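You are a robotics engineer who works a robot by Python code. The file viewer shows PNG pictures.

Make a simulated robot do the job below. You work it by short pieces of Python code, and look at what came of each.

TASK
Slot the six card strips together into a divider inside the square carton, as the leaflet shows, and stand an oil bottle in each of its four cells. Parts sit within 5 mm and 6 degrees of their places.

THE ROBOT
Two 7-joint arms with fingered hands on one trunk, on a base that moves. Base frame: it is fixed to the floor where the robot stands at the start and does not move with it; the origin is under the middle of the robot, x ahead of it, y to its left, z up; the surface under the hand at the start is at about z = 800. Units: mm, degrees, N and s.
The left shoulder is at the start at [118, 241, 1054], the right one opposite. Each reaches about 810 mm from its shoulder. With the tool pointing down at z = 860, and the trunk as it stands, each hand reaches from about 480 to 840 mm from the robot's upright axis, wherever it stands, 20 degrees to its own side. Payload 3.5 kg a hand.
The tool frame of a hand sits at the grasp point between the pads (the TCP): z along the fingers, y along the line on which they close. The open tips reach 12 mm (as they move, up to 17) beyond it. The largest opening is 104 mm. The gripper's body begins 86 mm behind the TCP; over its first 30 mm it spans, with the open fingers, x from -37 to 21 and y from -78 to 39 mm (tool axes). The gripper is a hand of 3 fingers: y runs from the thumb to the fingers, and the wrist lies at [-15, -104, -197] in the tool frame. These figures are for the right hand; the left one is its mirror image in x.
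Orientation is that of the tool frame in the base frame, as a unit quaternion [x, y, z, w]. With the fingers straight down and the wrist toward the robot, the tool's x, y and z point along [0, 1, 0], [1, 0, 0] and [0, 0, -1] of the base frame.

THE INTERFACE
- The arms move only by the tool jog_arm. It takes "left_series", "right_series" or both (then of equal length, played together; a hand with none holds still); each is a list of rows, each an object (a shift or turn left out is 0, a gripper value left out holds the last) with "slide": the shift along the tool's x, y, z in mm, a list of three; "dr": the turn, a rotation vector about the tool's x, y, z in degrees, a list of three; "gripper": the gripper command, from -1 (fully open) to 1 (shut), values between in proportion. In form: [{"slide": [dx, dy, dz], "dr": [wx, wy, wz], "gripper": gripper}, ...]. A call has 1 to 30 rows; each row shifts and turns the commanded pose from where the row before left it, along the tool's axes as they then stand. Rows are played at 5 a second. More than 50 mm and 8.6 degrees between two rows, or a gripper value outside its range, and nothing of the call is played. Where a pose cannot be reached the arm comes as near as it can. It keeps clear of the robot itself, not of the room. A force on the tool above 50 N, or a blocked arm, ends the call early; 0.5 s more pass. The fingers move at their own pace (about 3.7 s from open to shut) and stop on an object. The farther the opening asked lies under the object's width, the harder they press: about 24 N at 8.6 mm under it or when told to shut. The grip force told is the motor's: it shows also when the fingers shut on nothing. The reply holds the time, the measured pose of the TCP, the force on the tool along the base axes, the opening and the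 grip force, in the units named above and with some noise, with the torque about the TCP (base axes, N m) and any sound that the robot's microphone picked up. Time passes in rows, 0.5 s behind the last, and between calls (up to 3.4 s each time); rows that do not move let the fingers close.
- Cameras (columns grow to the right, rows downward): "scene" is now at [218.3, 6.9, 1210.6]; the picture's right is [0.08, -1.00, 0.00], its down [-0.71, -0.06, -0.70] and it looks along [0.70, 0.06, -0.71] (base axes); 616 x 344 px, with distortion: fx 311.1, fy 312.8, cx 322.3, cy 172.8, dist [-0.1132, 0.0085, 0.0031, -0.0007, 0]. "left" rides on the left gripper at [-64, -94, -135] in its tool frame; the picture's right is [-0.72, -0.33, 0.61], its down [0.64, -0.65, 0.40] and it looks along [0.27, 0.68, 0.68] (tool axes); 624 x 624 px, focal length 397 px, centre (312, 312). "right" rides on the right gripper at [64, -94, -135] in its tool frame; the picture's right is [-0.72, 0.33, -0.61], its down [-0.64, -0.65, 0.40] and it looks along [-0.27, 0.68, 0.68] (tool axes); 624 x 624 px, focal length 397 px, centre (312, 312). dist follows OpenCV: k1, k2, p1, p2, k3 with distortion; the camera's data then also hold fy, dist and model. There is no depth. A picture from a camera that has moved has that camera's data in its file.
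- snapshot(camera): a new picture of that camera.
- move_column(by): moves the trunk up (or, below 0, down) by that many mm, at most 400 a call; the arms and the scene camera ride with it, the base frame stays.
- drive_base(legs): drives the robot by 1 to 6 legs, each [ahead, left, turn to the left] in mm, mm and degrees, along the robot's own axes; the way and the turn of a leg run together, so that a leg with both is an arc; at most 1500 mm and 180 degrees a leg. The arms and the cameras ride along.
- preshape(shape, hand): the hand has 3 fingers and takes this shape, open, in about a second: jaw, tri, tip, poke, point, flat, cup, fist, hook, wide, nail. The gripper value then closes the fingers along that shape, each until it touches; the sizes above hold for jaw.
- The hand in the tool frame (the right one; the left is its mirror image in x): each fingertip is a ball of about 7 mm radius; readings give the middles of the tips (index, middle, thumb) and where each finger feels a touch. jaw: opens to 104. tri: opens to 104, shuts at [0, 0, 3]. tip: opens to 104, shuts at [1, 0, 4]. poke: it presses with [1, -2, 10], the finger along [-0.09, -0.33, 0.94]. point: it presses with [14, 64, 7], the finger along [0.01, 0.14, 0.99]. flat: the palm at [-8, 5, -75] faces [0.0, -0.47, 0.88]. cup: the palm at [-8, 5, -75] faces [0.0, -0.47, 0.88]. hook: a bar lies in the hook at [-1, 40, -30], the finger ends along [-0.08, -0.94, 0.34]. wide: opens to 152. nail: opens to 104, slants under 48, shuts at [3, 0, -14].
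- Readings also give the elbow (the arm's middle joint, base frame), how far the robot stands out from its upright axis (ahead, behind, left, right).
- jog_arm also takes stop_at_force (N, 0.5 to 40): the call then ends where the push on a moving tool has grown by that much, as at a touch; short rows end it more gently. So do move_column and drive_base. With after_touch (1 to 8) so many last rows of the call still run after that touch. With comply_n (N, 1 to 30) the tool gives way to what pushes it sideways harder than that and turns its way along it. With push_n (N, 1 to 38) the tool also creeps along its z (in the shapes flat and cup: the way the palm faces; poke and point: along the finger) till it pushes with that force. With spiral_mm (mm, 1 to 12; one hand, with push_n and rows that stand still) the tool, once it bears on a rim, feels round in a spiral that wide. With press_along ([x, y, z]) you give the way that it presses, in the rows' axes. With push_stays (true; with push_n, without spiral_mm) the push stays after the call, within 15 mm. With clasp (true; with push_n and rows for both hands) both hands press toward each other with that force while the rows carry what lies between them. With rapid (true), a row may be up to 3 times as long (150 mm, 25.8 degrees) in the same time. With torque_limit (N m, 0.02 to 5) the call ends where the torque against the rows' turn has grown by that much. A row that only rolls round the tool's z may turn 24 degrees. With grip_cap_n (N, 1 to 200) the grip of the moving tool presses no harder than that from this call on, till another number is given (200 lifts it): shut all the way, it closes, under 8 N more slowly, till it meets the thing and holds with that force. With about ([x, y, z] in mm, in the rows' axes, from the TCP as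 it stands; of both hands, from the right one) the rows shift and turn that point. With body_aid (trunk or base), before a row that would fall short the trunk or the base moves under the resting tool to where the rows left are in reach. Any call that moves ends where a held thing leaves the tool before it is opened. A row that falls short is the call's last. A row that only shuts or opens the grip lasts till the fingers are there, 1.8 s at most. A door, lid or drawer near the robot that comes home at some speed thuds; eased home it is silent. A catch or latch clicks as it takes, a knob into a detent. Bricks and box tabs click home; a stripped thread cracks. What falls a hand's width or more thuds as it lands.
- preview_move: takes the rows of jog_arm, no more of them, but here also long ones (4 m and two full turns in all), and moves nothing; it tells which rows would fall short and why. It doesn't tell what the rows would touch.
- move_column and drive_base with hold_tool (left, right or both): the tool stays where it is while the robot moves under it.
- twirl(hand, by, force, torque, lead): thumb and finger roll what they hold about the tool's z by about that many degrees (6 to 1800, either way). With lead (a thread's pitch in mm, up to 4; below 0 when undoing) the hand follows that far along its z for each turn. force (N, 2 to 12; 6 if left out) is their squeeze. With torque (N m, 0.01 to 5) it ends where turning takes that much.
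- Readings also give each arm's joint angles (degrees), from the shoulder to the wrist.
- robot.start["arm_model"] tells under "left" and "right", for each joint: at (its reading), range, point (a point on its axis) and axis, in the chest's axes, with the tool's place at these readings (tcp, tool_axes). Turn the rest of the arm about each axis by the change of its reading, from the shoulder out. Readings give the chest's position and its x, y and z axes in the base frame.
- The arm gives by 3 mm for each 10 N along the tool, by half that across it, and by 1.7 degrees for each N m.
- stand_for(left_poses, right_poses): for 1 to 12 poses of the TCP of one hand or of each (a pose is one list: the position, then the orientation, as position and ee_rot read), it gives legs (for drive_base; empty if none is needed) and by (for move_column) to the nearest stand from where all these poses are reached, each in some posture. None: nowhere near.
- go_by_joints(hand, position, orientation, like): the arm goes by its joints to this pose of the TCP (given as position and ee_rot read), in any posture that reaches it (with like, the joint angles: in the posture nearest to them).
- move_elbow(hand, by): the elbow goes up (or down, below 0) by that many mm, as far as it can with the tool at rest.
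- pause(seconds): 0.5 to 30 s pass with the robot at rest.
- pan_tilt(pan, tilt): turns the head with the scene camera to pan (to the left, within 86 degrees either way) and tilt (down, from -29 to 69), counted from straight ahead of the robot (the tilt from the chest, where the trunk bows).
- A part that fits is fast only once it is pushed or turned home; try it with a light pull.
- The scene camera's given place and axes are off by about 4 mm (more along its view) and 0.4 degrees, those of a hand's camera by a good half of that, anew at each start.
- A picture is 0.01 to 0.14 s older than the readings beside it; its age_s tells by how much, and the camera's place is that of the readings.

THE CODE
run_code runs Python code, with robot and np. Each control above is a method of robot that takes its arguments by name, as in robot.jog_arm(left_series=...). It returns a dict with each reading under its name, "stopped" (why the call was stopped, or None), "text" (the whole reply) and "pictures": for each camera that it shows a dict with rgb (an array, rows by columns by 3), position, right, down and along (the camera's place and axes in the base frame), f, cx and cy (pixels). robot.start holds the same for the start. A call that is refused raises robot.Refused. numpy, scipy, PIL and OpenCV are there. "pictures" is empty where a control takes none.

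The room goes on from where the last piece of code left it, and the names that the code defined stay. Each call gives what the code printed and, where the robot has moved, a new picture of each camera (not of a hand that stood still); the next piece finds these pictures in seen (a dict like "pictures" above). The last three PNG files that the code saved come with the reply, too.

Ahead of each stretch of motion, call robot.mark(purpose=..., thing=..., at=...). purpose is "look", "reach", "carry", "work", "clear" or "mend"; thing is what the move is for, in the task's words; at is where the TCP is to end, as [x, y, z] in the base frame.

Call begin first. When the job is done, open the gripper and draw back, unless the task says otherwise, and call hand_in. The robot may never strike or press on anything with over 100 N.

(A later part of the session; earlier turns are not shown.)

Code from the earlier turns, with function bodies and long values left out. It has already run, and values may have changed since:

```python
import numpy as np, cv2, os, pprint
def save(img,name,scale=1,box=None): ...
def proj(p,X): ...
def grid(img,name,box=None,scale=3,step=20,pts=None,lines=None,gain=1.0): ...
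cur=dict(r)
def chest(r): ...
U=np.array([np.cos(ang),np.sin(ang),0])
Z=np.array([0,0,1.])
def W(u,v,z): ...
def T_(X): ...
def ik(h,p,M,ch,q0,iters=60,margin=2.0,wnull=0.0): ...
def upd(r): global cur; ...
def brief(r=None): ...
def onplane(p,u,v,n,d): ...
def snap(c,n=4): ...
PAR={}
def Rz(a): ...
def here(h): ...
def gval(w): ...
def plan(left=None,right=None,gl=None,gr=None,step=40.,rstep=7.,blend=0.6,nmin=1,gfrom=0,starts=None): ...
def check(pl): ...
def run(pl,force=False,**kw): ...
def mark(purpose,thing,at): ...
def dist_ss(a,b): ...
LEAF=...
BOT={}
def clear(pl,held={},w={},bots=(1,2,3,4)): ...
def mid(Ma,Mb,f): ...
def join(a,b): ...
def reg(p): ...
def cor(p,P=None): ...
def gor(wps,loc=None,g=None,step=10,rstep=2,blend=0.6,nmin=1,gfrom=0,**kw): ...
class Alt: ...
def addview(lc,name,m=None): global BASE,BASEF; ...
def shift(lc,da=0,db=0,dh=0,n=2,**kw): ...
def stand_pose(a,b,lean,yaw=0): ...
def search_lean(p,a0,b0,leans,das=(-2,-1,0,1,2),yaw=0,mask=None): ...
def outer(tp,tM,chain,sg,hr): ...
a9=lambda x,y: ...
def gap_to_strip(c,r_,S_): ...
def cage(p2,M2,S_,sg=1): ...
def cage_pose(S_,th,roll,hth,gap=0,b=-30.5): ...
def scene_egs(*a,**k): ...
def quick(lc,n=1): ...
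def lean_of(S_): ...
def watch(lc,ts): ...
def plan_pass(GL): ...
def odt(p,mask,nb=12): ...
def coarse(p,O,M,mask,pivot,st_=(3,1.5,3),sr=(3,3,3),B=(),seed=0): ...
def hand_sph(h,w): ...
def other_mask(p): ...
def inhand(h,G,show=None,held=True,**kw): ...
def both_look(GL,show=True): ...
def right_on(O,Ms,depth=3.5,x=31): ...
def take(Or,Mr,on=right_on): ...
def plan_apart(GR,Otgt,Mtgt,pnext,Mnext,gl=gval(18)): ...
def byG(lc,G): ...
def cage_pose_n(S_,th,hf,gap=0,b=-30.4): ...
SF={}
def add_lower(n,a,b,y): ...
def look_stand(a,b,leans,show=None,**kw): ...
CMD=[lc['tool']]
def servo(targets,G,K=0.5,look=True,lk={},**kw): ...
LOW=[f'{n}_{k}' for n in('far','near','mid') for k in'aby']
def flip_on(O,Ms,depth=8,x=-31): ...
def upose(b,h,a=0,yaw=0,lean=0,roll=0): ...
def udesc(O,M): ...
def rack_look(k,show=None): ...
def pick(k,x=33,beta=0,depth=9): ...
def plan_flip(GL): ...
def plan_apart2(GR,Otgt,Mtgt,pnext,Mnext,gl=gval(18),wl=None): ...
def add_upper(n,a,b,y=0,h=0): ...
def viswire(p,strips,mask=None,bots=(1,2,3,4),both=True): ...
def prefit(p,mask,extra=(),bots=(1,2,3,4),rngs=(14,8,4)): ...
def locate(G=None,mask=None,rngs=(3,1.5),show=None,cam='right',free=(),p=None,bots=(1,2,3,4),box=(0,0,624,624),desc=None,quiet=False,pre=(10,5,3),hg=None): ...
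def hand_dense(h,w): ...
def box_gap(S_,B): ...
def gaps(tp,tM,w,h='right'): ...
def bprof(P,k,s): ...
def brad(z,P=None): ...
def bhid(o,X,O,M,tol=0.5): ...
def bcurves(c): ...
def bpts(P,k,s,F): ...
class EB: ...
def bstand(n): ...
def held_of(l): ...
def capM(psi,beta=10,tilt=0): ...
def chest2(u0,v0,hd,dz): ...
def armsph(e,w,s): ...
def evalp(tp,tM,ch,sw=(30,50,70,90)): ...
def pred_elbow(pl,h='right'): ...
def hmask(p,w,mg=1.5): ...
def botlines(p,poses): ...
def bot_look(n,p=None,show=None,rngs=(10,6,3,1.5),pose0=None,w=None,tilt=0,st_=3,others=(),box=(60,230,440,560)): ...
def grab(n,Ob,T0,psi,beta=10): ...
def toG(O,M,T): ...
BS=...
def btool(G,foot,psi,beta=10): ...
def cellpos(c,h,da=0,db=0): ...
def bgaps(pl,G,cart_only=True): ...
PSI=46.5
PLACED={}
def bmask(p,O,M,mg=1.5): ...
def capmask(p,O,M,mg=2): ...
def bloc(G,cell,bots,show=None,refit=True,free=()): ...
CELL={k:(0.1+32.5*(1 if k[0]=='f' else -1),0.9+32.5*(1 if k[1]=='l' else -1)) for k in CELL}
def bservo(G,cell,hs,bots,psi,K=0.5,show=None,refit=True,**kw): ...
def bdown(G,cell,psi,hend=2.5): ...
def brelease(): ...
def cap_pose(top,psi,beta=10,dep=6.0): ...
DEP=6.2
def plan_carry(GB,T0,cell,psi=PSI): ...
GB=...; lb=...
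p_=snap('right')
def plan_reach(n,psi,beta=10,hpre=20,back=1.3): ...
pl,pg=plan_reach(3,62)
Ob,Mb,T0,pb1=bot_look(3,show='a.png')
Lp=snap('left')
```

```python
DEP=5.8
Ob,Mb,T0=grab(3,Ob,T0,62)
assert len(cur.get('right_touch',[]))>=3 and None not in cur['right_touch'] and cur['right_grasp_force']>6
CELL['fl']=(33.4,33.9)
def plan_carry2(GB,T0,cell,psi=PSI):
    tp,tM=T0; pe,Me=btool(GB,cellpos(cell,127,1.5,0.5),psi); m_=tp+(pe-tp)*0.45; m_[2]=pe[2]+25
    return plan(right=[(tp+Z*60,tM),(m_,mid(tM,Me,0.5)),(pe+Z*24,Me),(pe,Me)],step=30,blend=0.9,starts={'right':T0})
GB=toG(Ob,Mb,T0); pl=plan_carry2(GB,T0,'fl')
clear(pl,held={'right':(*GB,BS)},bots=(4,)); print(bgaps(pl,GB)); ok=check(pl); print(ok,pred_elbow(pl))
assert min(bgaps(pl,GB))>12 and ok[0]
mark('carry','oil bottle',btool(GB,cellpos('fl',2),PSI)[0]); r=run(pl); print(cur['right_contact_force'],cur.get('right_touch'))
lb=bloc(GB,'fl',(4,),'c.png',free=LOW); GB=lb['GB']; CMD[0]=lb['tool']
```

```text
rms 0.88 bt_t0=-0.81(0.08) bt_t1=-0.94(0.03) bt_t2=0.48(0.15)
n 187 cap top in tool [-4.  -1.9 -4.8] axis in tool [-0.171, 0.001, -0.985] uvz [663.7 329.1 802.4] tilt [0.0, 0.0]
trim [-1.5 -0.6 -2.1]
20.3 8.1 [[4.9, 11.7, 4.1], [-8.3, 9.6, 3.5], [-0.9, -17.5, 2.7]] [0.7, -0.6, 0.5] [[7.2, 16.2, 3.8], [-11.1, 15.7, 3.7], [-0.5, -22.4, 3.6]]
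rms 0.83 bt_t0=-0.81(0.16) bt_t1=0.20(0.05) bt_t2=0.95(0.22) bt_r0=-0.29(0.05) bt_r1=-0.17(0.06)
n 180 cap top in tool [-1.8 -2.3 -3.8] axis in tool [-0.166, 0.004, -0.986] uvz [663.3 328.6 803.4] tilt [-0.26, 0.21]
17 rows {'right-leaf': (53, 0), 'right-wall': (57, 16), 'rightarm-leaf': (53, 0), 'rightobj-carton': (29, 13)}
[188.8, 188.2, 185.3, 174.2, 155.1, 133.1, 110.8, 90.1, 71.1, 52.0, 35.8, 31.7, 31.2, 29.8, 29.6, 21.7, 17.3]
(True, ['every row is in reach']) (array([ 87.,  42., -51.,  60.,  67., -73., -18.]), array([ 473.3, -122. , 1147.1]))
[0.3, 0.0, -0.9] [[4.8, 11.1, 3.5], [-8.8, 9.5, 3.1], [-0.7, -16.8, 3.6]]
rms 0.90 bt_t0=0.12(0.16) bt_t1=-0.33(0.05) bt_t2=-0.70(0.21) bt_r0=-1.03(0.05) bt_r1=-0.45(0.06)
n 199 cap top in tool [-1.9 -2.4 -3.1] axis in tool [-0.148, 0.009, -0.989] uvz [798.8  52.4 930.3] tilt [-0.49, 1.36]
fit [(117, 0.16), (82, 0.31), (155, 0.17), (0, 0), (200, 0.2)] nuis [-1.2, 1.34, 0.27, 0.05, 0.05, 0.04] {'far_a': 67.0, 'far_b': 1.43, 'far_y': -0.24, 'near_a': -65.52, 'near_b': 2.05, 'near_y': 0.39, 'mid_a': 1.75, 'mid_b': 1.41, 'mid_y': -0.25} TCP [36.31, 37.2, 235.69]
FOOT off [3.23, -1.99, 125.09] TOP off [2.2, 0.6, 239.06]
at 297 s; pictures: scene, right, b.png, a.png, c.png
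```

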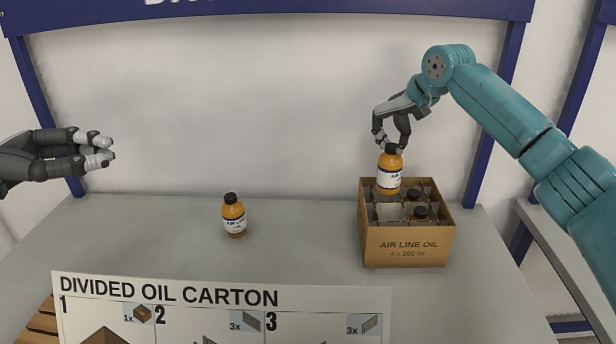

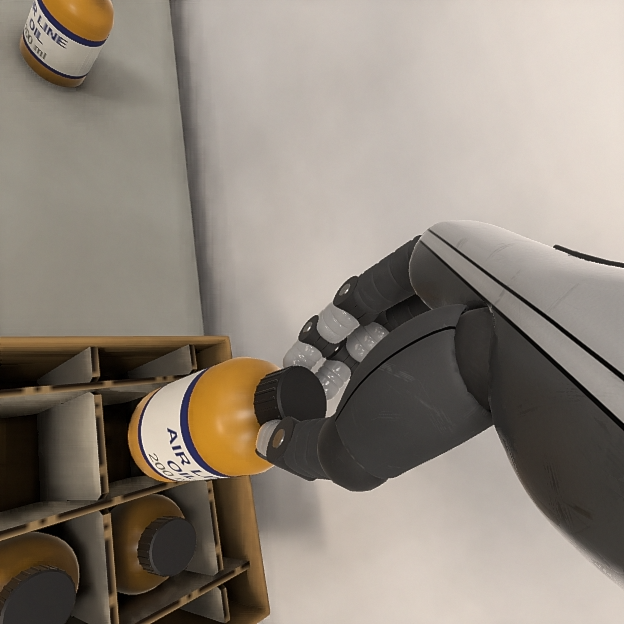

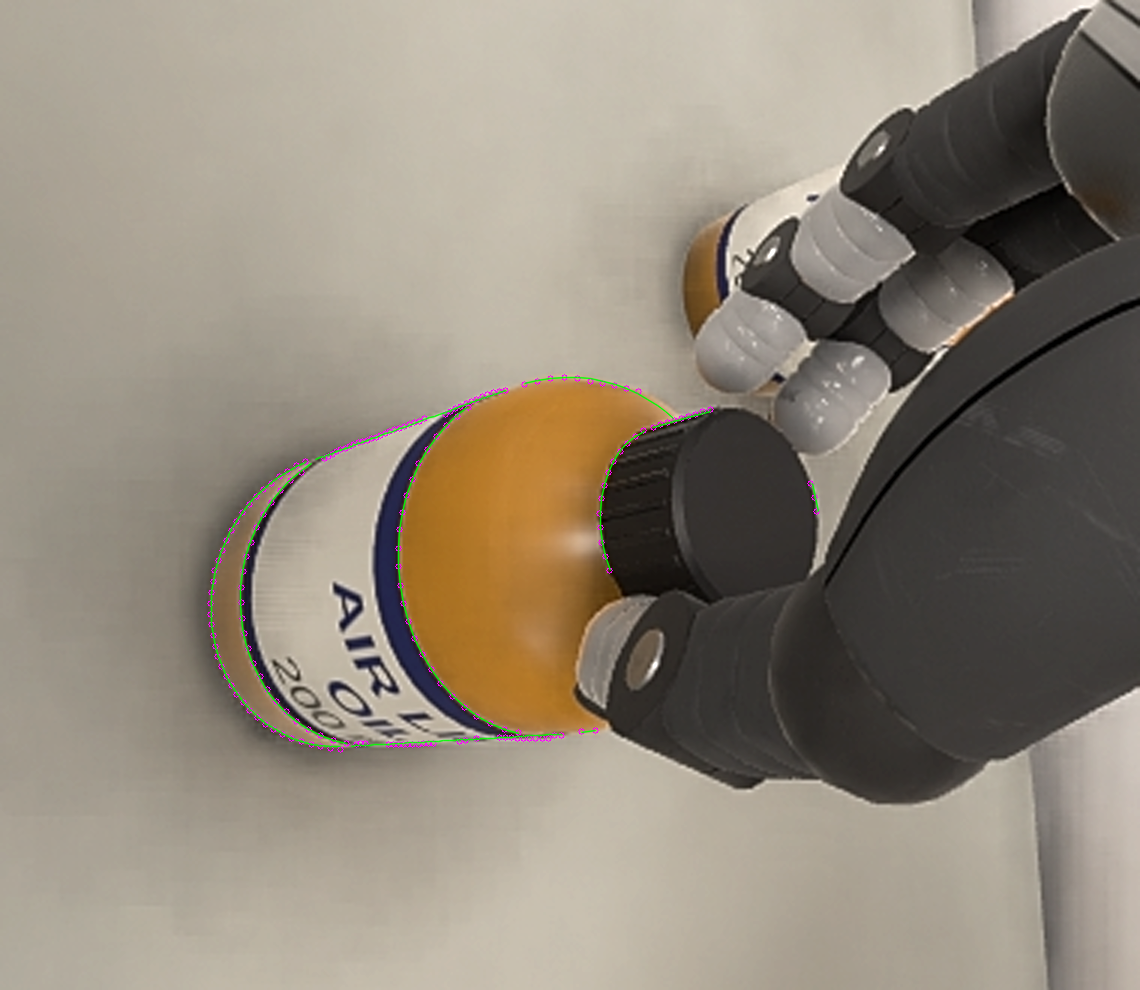

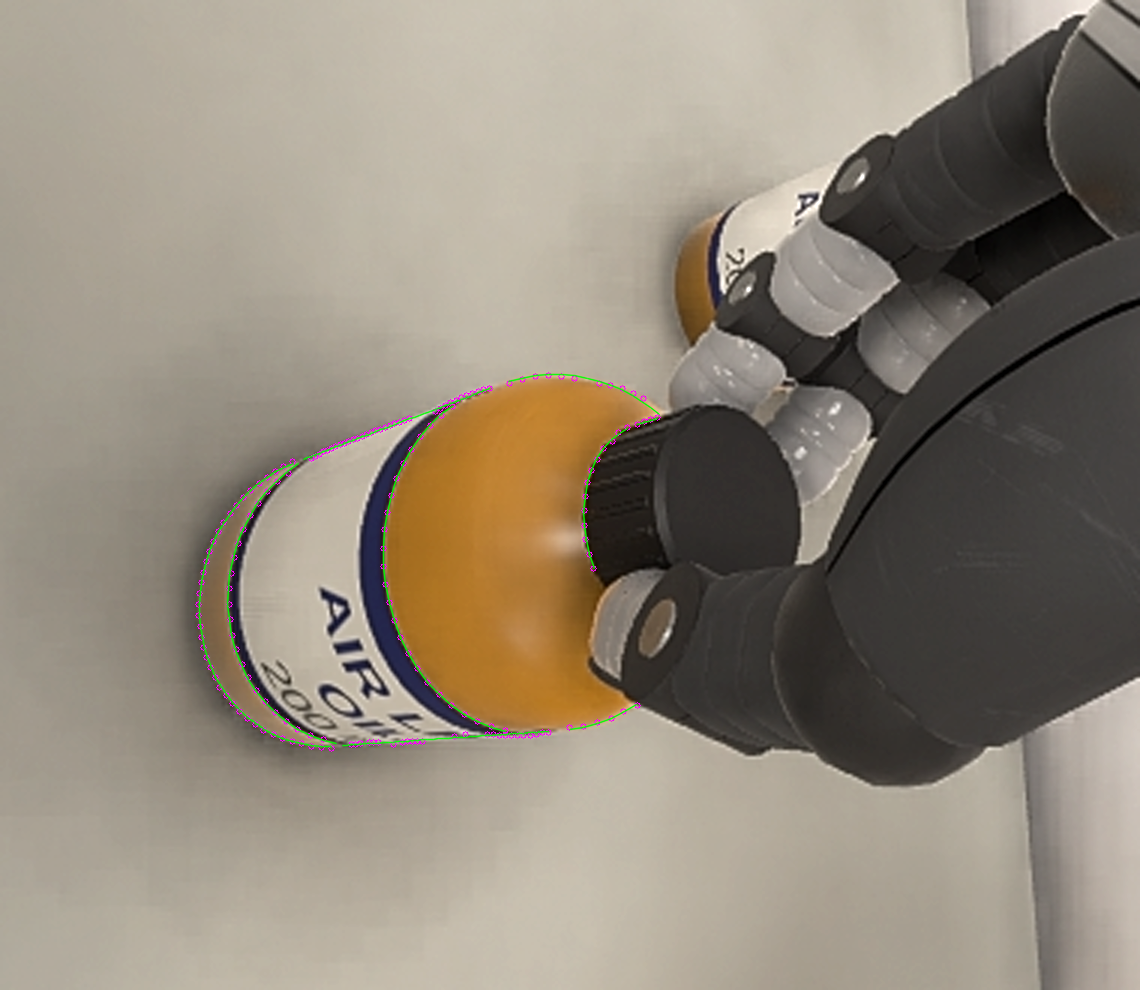

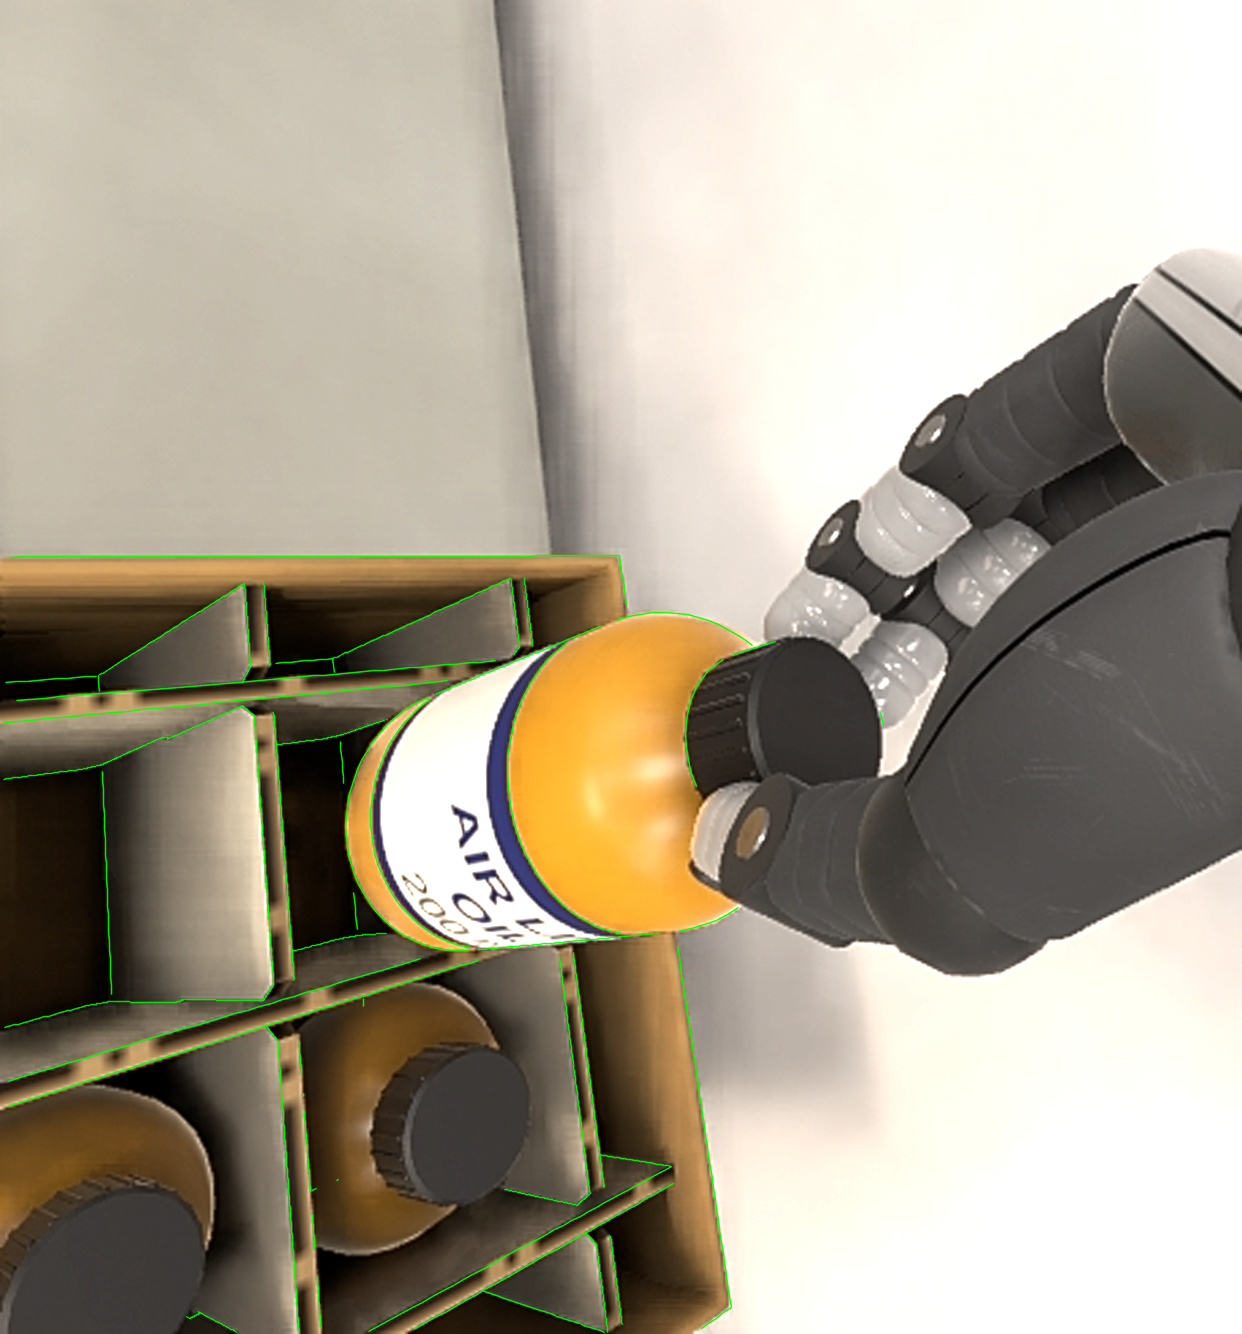

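```python
CELL['fl']=(34.2,33.9)
lb=bservo(GB,'fl',(116,95),(4,),PSI,show='a.png',step=5,rstep=1,stop_at_force=2.5)
if not cur['stopped'] and np.abs(lb['f'][:2]).max()<3 and lb['f'][2]<99:
    GB=lb['GB']; CELL['fl']=(33.6,33.5); r=bdown(GB,'fl',PSI,hend=1.0)
    PAR['near_a']=-64.3; lb=bloc(GB,'fl',(4,),'b.png',refit=False,free=LOW)
```

```text
rms 0.93 bt_t0=-0.25(0.17) bt_t1=-0.00(0.05) bt_t2=0.39(0.24) bt_r0=-0.37(0.05) bt_r1=-0.40(0.08)
n 171 cap top in tool [-1.8 -2.6 -3.5] axis in tool [-0.138, 0.008, -0.99] uvz [796.1  53.3 900.3] tilt [-0.51, 0.49]
fit [(135, 0.18), (81, 0.19), (143, 0.15), (0, 0), (209, 0.2)] nuis [-0.67, 0.36, -0.55, -0.01, 0.08, 0.0] {} TCP [33.54, 36.9, 206.6]
FOOT off [-0.49, -0.73, 96.32] TOP off [-1.63, 0.25, 210.31]
F [-0.1, 0.6, -1.2] [[5.5, 11.2, 4.5], [-9.4, 10.0, 3.4], [-0.2, -17.7, 4.0]]
[0.2, 0.8, -1.3] [[5.3, 11.1, 4.3], [-9.4, 9.6, 3.4], [-1.3, -18.1, 3.8]]
fit [(142, 0.1), (65, 0.27), (104, 0.13), (219, 0.28), (210, 0.17)] nuis [-1.87, 0.82, -0.03, 0.0, 0.0, 0.13] {'far_a': 65.65, 'far_b': 1.36, 'far_y': -0.23, 'near_a': -63.94, 'near_b': 1.54, 'near_y': -0.17, 'mid_a': 0.7, 'mid_b': 1.48, 'mid_y': -0.2} TCP [33.57, 35.21, 112.58]
FOOT off [-1.11, -0.98, 2.27] TOP off [-0.98, -1.07, 116.27]
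at 304 s; pictures: scene, right, a.png, b.png
```

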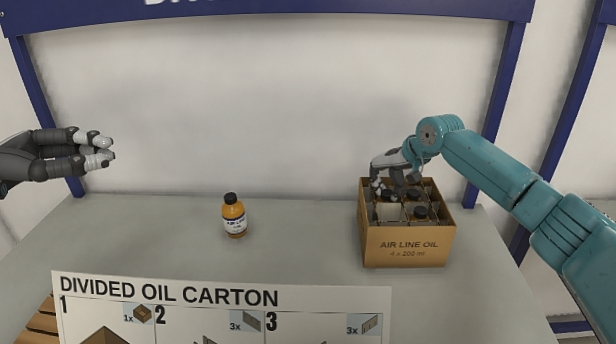

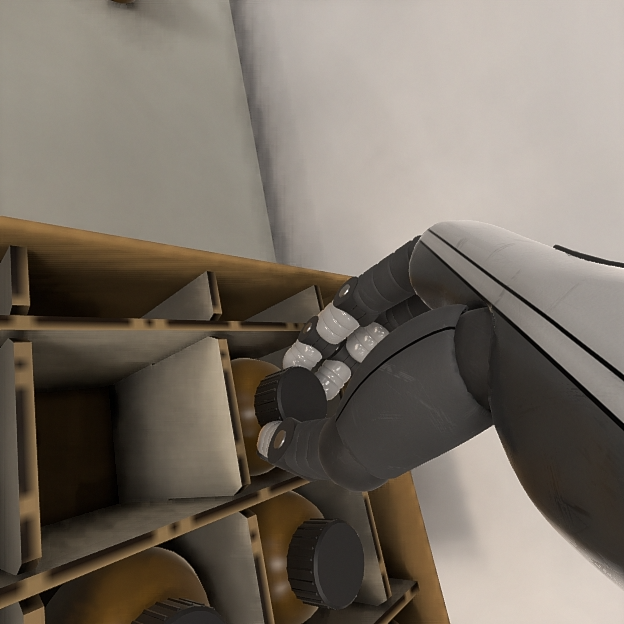

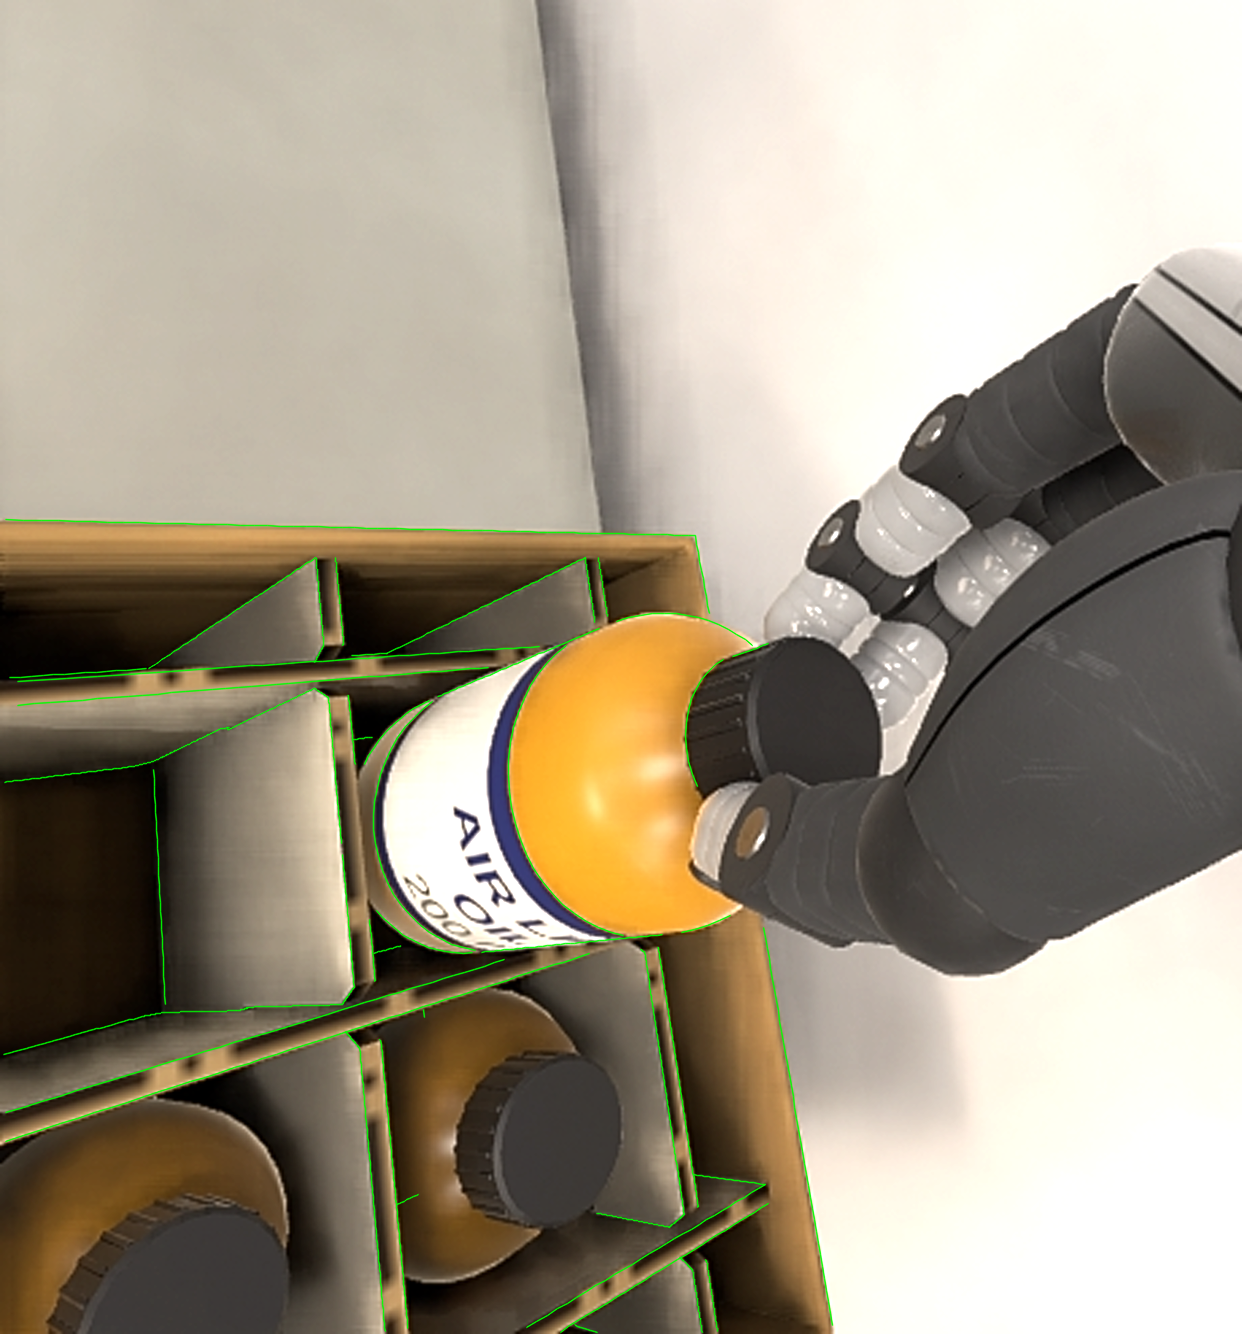

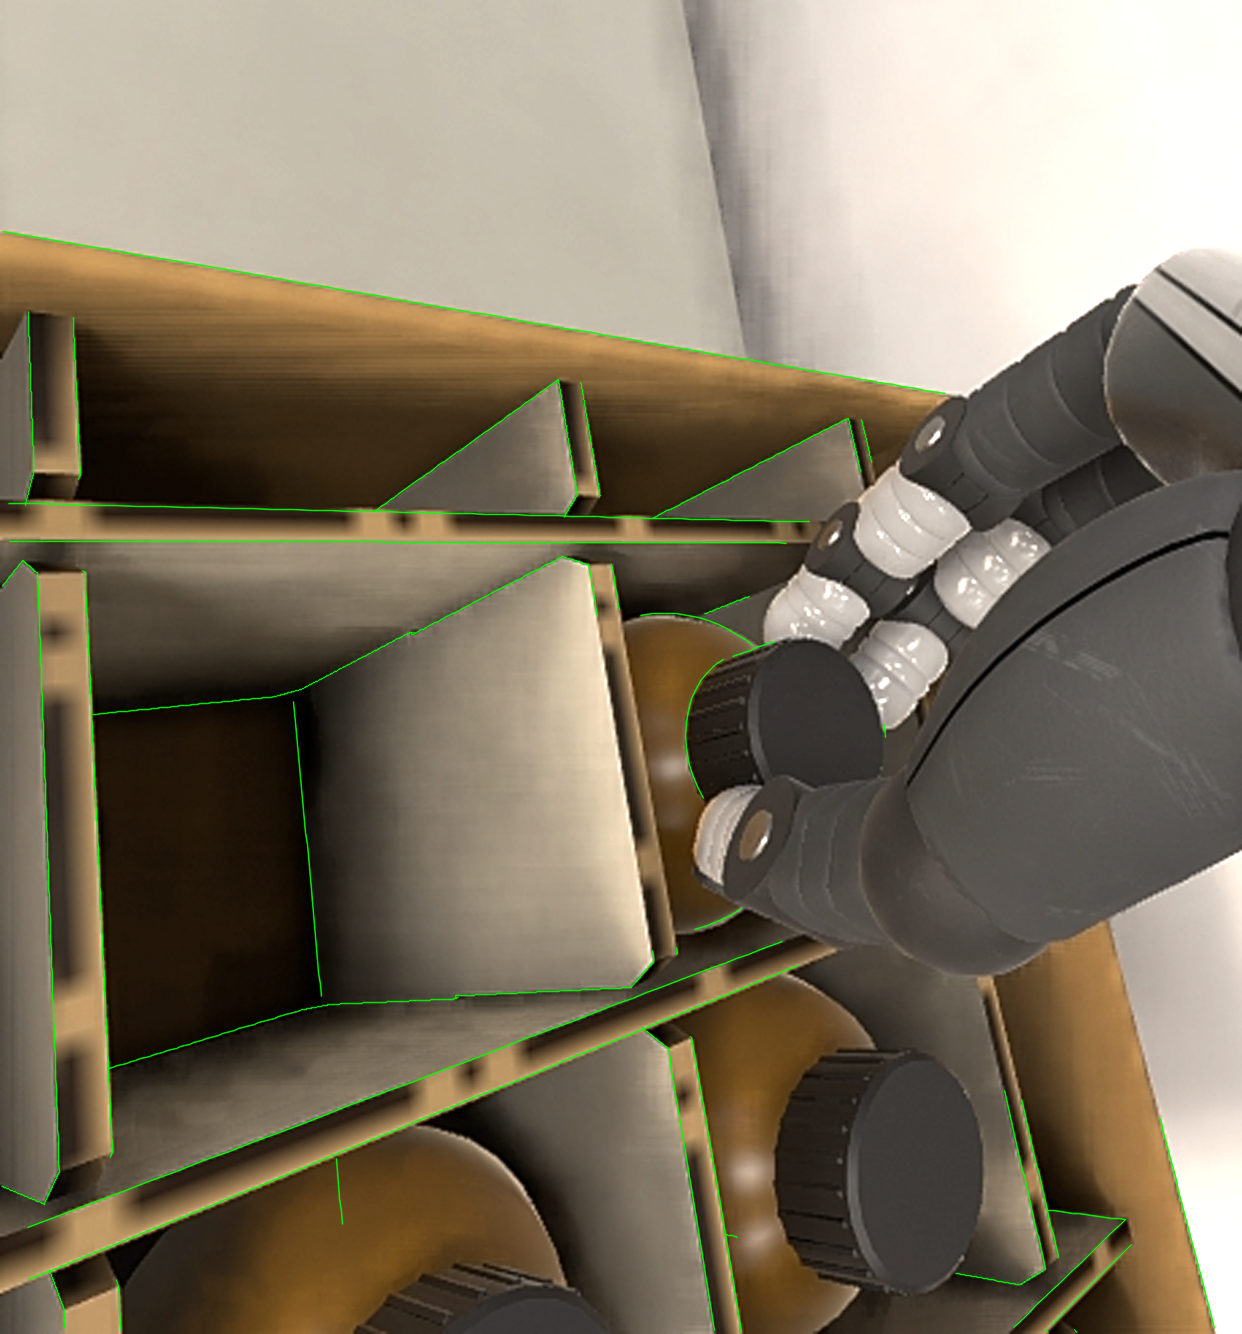

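```python
def brelease(lift=50):
    tp,tM=here('right'); mark('clear','oil bottle',tp+Z*lift)
    up=tM.T@Z
    r=upd(robot.jog_arm(right_series=[{'gripper':gval(30)},{'slide':[float(x) for x in np.array([0,-1.0,0])+up*1.5]}])); print('open',cur['right_grip_width'],cur['right_grasp_force'],cur.get('right_touch'),cur['right_contact_force'])
    assert cur['right_grasp_force']<1.5 and cur['right_grip_width']>26.5
    tp,tM=here('right'); return tp,tM
tp,tM=brelease()
r=run(plan(right=[(tp+Z*50,tM)],gr=gval(46),gfrom=0.6,step=16,starts={'right':(tp,tM)})); brief()
PLACED['fl']=(cellpos('fl',0,-1,-1),np.eye(3))
def sim_stand(u0,v0,hd,dz,psi,beta=10):
    ch0=chest(cur); ch=chest2(u0,v0,hd,dz); q=np.array(cur['right_joint angles']); tp,tM=here('right'); b0=np.r_[cur['robot x, y, heading'][:2],0]
    t1=W(u0,v0,0)+Rz(hd)@(tp-b0)+Z*dz; M1=Rz(hd)@tM; pg,Mg=cap_pose(BOT[4],psi,beta,DEP); pe,Me=cap_pose(cellpos('nl',114),PSI,beta,DEP)
    K=[(t1,M1),(pg+Z*50,Mg),(pg,Mg),(pg+Z*100,Mg),(pe+Z*150,Me),(pe,Me)]; out=[];dm=0
    for a,b in zip(K[:-1],K[1:]):
        c=1e9
        for f in np.linspace(0.2,1,5):
            q,err,pts=ik('right',a[0]+(b[0]-a[0])*f,mid(a[1],b[1],f),ch,q); c=min(c,dist_ss(armsph(pts[3],pts[5],pts[1]),LEAF)); dm=max(dm,np.linalg.norm(pts[5]-pts[1])+err)
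        out.append(round(float(c)))
    return round(float(dm)),out,np.round(T_(t1)).tolist()
for hd,v0,dz in((0,380,60),(0,440,60),(0,440,90),(10,320,60),(10,360,90),(15,300,60),(15,320,90),(20,260,70),(20,290,100),(25,230,60),(25,250,90),(30,230,100),(35,210,110)):
    print(hd,v0,dz,sim_stand(22,v0,hd,dz,45))
```

```text
open 27.9 0.0 None [0.4, 0.2, 0.2]
t 306.8 stopped None chest [139.2, 139.9, 1179.7] base [82.3, 140.3, 0.2]
left uvz [ 470.2  446.7 1201.5] F [-0.4, 0.3, -0.2] w 16.1 gf 0.1 q [91.2, 66.3, -72.4, 121.6, 75.7, -19.6, 100.6] elbow [  50.7  711.3 1166.5] tips [[-6.1, 15.8, 4.0], [11.1, 15.4, 3.8], [-0.4, -16.5, 3.5]]
right uvz [796.6  55.7 967.1] F [-0.7, 1.0, -0.6] w 44.7 gf 0.1 q [78.7, 43.0, -51.7, 60.6, 68.4, -65.1, -18.4] elbow [ 465.7 -132.4 1113.2] tips [[6.2, 29.8, 3.9], [-11.3, 30.1, 4.0], [-0.1, -30.6, 2.4]]
right joints allow a turn about the tool's z of [110.0, -30.0]
0 380 60 (580, [51, 37, 41, 59, 114], [792.0, 273.0, 1030.0])
0 440 60 (563, [39, 20, 27, 53, 75], [792.0, 333.0, 1030.0])
0 440 90 (580, [61, 50, 52, 72, 72], [792.0, 333.0, 1060.0])
10 320 60 (562, [48, 31, 37, 62, 159], [799.0, 349.0, 1030.0])
10 360 90 (565, [64, 45, 53, 79, 147], [799.0, 389.0, 1060.0])
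15 300 60 (551, [50, 32, 39, 67, 166], [793.0, 396.0, 1030.0])
15 320 90 (560, [67, 50, 56, 84, 171], [793.0, 416.0, 1060.0])
20 260 70 (555, [61, 44, 51, 80, 180], [782.0, 423.0, 1040.0])
20 290 100 (560, [76, 59, 66, 98, 185], [782.0, 453.0, 1070.0])
25 230 60 (545, [56, 41, 47, 81, 176], [765.0, 459.0, 1030.0])
25 250 90 (553, [76, 58, 66, 99, 191], [765.0, 479.0, 1060.0])
30 230 100 (553, [86, 69, 76, 114, 191], [742.0, 522.0, 1070.0])
35 210 110 (553, [97, 80, 88, 130, 191], [714.0, 564.0, 1080.0])
at 307 s; pictures: scene, right
```

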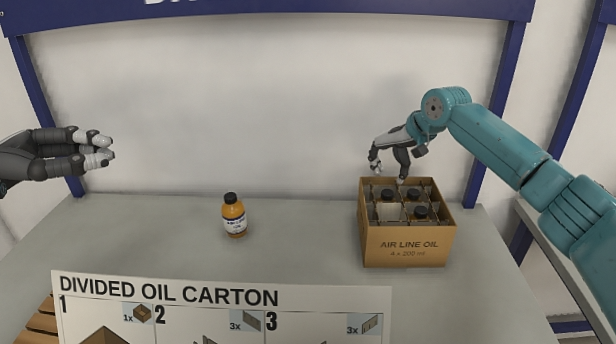

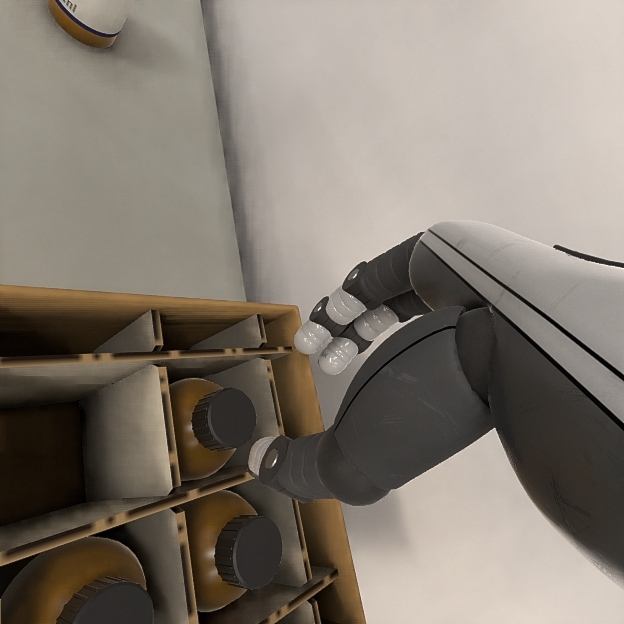

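```python
print(sim_stand(20,305,17,95,45),PAR['pu'],PAR['pv'])
pg,Mg=cap_pose(BOT[4],45,10,DEP); mark('reach','oil bottle',pg)
r=upd(robot.move_column(by=95)); brief()
assert not r['stopped'] and cur['right_elbow'][2]>1180
b=cur['robot x, y, heading']; d=W(20,305,0)-np.array([b[0],b[1],0]); th=17-b[2]; leg=Rz(-(b[2]+th/2))@d/np.sinc(th/360); print(leg,th)
r=upd(robot.drive_base(legs=[[float(leg[0]),float(leg[1]),float(th)]])); brief(); print(T_(np.r_[cur['robot x, y, heading'][:2],0]))
A=snap('scene',6); grid(A['rgb'],'a.png',(0,0,616,344),2.2,0,lines=viswire(A,[f(PAR) for f in SF.values()],None,())+botlines(A,[bstand(4)(PAR)]),gain=1.1)
```

```text
(564, [72, 55, 61, 90, 177], [787.0, 428.0, 1065.0]) 880.9944573205169 -225.6028257363959
t 308.5 stopped None chest [113.8, 140.1, 1275.7] base [82.3, 140.3, 0.2]
left uvz [ 472.1  445.1 1294.1] F [-0.4, 0.0, -0.2] w 16.1 gf 0.0 q [61.8, 54.1, -40.2, 115.6, 78.4, -35.5, 86.2] elbow [  64.   682.9 1190.3] tips [[-6.1, 15.8, 4.0], [11.1, 15.4, 3.8], [-0.4, -16.5, 3.5]]
right uvz [ 796.5   55.8 1061.9] F [-0.1, 0.3, -0.7] w 44.8 gf 0.0 q [71.8, 30.9, -29.9, 48.2, 52.2, -70.8, -29.3] elbow [ 454.1  -85.  1196.7] tips [[6.2, 29.8, 3.9], [-11.3, 30.1, 4.0], [-0.1, -30.6, 2.4]]
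[ 66.8 128.8   0. ] 16.8
t 310.4 stopped None chest [160.2, 286.0, 1275.7] base [134.9, 280.3, 17.1]
left uvz [ 361.2  708.5 1296.8] F [0.2, 0.2, -0.4] w 16.1 gf 0.0 q [62.0, 54.1, -40.3, 115.6, 78.5, -35.6, 86.3] elbow [ -95.4  816.9 1190.2] tips [[-6.1, 15.8, 4.0], [11.1, 15.4, 3.8], [-0.4, -16.5, 3.5]]
right uvz [ 786.   430.9 1064.1] F [0.3, 0.3, -0.2] w 44.8 gf 0.0 q [72.0, 30.8, -30.0, 47.9, 52.3, -70.9, -29.4] elbow [ 498.9  193.8 1193.5] tips [[6.2, 29.8, 3.9], [-11.3, 30.1, 4.0], [-0.1, -30.6, 2.4]]
[ 24.4 310.1   0. ]
at 310 s; pictures: scene, right, left, a.png
```

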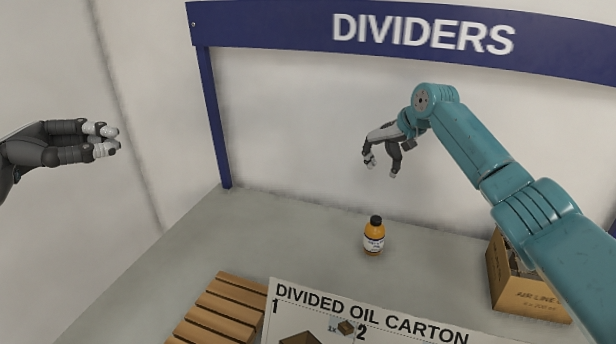

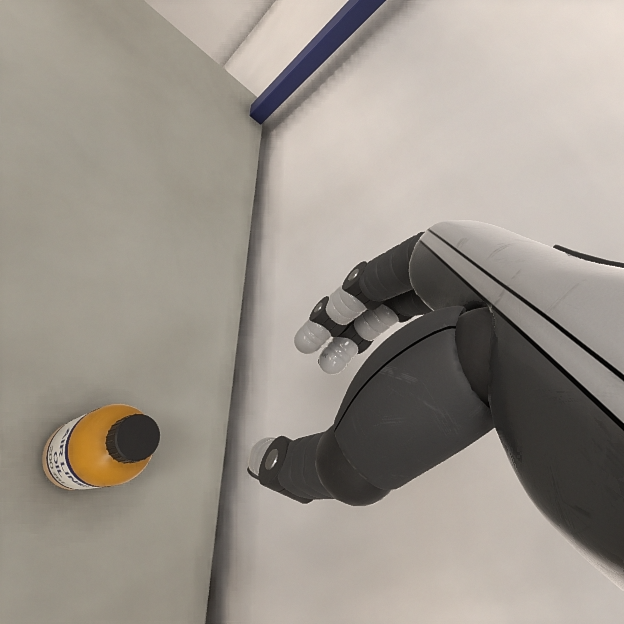

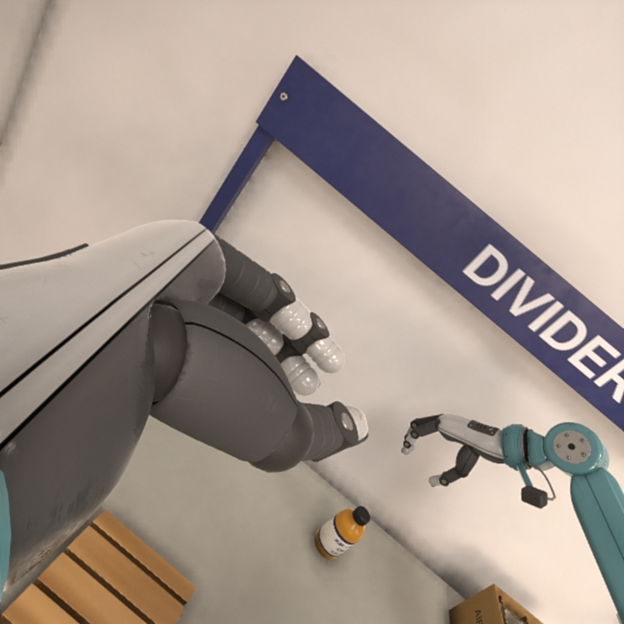

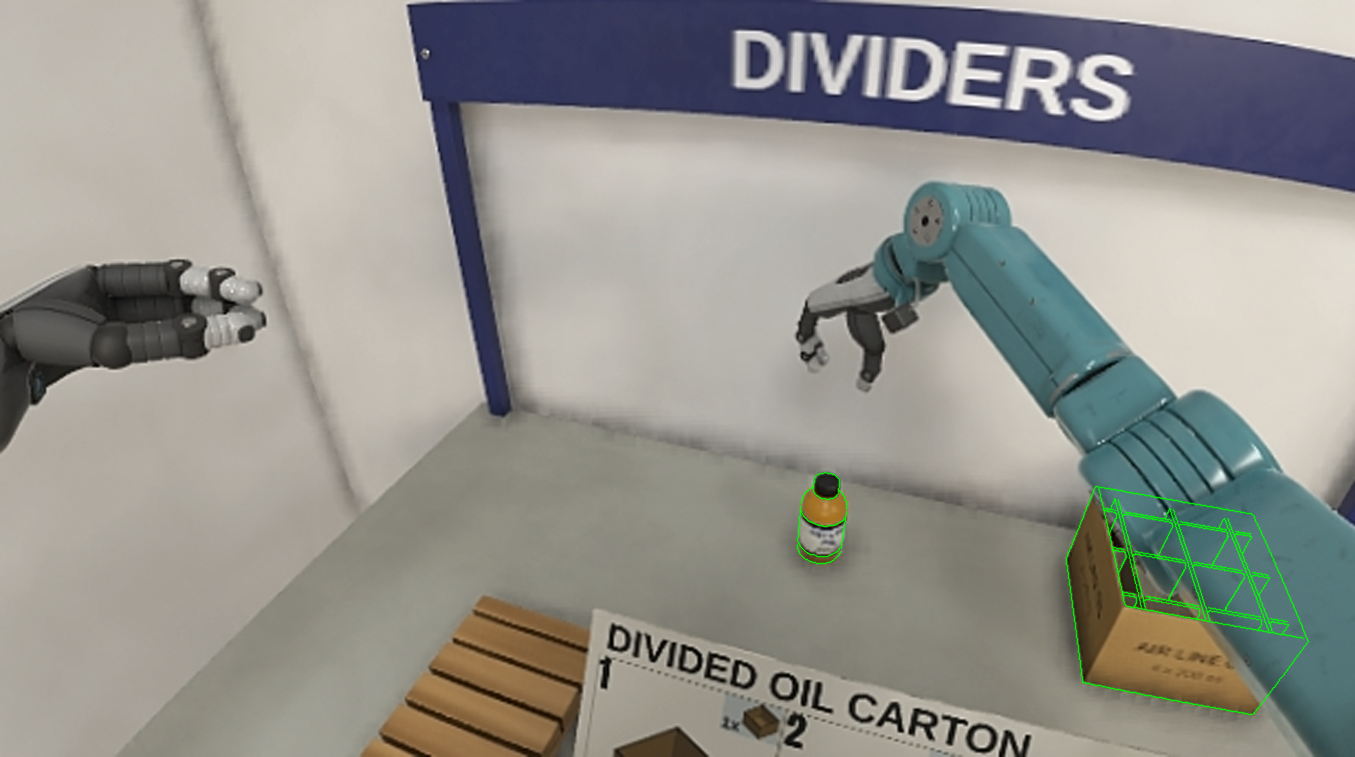

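```python
Ob,Mb,T0,_=bot_look(4,show='a.png',box=(0,330,300,560))
BOT[4]=np.r_[Ob[:2],915.3]
def leafgap(pl):
    q=np.array(cur['right_joint angles']); ch=chest(cur); o=[]
    for p_,M_ in pl[1]['right']: q,err,pts=ik('right',p_,M_,ch,q); o.append(round(float(dist_ss(armsph(pts[3],pts[5],pts[1]),LEAF))))
    return o,np.round(q),T_(pts[3]),round(float(np.linalg.norm(pts[5]-pts[1])))
for psi in(45,55,63):
    pg,Mg=cap_pose(BOT[4],psi,10,DEP); pl=plan(right=[(pg+Z*40,Mg),(pg,Mg)],step=25); print(psi,leafgap(pl),check(pl),evalp(pg,Mg,chest(cur),(0,20,40,60,80)))
Xs=[onplane(cor(A),*x,W(417,0,1065),U) for x in((594/2.2,609/2.2),(1000/2.2,706/2.2))] if False else None
print(T_(LEAF[LEAF[:,2].argmax(),:3]),LEAF[:,3].max(), proj(cor(A),[W(417,542,1065),W(417,119,1065)])*2.2)
```

```text
rms 0.87 bt_t0=0.95(0.09) bt_t1=-0.78(0.03) bt_t2=1.48(0.28)
n 252 cap top in tool [ 24.6  -4.8 146.9] axis in tool [-0.137, 0.009, -0.991] uvz [781.4 427.4 801.7] tilt [0.0, 0.0]
45 ([86, 79, 70, 59, 49, 41, 34, 29, 26, 25], array([ 58.,  26., -34.,  46.,  35., -53.,  -5.]), array([ 470.8,  200.9, 1129. ]), 557) (True, ['every row is in reach']) (557, [-12, -1, 20, 44, 69])
55 ([86, 80, 72, 62, 52, 44, 37, 33, 31, 30], array([ 59.,  27., -32.,  43.,  44., -52., -22.]), array([ 473.3,  199.4, 1133. ]), 561) (True, ['every row is in reach']) (561, [-3, 8, 26, 47, 70])
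63 ([86, 81, 74, 64, 56, 48, 42, 39, 37, 36], array([ 60.,  26., -31.,  38.,  52., -52., -36.]), array([ 475.9,  203.5, 1139.7]), 567) (True, ['every row is in reach']) (567, [11, 20, 35, 52, 72])
[ 417.  119. 1066.] 3.0 [[ 591.3  608.6]
 [1242.9  766.7]]
at 310 s; pictures: scene, a.png
```

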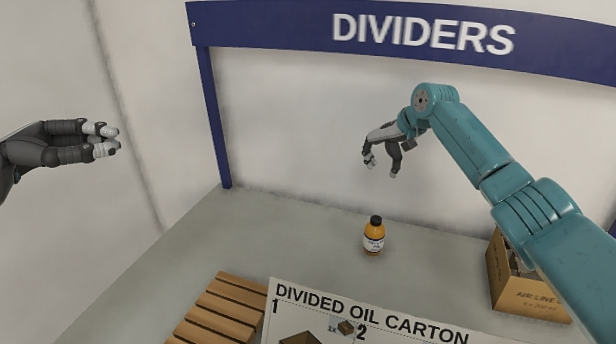

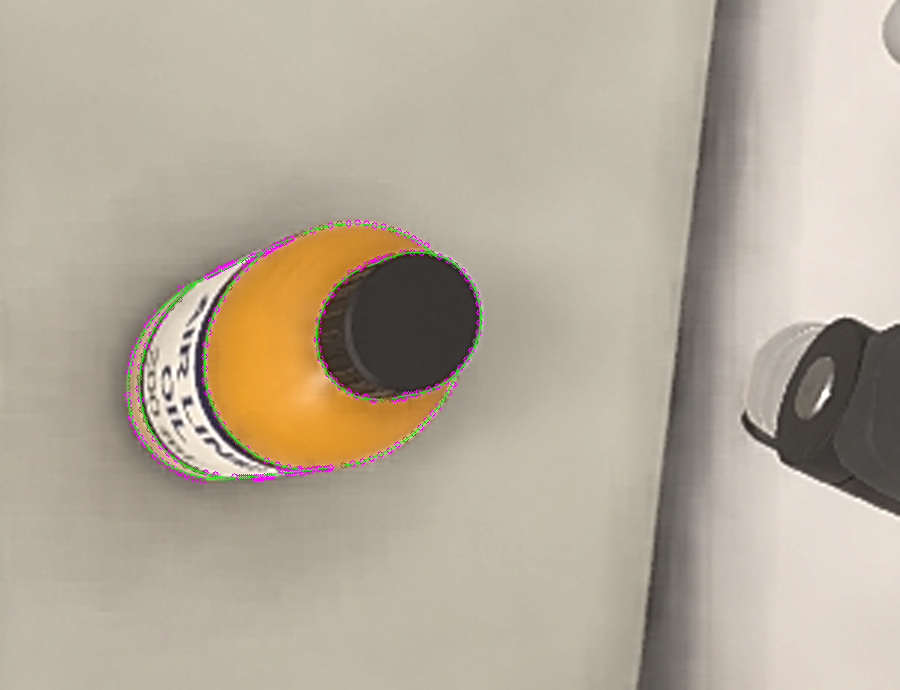

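```python
pg,Mg=cap_pose(BOT[4],60,10,DEP); mark('reach','oil bottle',pg)
r=upd(robot.move_elbow(hand='right',by=50)); brief()
pl=plan(right=[(pg+Z*40,Mg),(pg,Mg)],step=25); g=leafgap(pl); print(g,check(pl)); assert min(g[0])>55
pl=plan(right=[(pg+Z*50,Mg),(pg+Z*20,Mg)],step=25); r=run(pl); brief()
Ob,Mb,T0,_=bot_look(4,pose0=(Ob,Mb),show='a.png')
```

```text
t 311.7 stopped None chest [159.6, 287.4, 1276.6] base [135.0, 280.6, 17.1]
left uvz [ 362.   710.2 1295.7] F [0.2, 0.1, 0.3] w 16.1 gf 0.1 q [62.0, 54.1, -40.2, 115.6, 78.4, -35.6, 86.3] elbow [ -95.4  816.9 1190.2] tips [[-6.1, 15.8, 4.0], [11.1, 15.4, 3.8], [-0.4, -16.5, 3.5]]
right uvz [ 785.8  431.4 1063.9] F [-0.4, -0.8, 0.0] w 44.8 gf 0.1 q [85.3, 39.7, -71.2, 47.9, 82.3, -57.0, -22.9] elbow [ 510.2  165.9 1243. ] tips [[6.2, 29.8, 3.9], [-11.3, 30.1, 4.0], [-0.1, -30.6, 2.4]]
([127, 123, 118, 111, 103, 95, 86, 80, 75, 72], array([ 71.,  34., -73.,  40.,  80., -39., -23.]), array([ 493.5,  186.6, 1177.7]), 565) (True, ['every row is in reach'])
t 313.9 stopped None chest [160.3, 287.3, 1276.9] base [135.0, 280.6, 17.1]
left uvz [ 361.8  710.1 1295.9] F [0.7, 0.2, -0.9] w 16.1 gf 0.1 q [61.9, 54.1, -40.3, 115.6, 78.4, -35.5, 86.3] elbow [ -96.8  817.9 1190.6] tips [[-6.1, 15.8, 4.0], [11.1, 15.4, 3.8], [-0.4, -16.5, 3.5]]
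right uvz [777.  431.5 931.8] F [-0.4, -0.1, 0.0] w 44.8 gf 0.1 q [72.6, 36.7, -74.1, 45.1, 77.6, -41.2, -18.8] elbow [ 495.3  173.1 1188.9] tips [[6.2, 29.8, 3.9], [-11.3, 30.1, 4.0], [-0.1, -30.6, 2.4]]
right joints allow a turn about the tool's z of [0.0, 0.0]
rms 0.99 bt_t0=-1.02(0.08) bt_t1=-0.50(0.03) bt_t2=0.11(0.14)
n 223 cap top in tool [ 0.3  0.2 17.9] axis in tool [-0.174, 0.004, -0.985] uvz [780.7 426.6 801.9] tilt [0.0, 0.0]
at 314 s; pictures: scene, right, a.png
```

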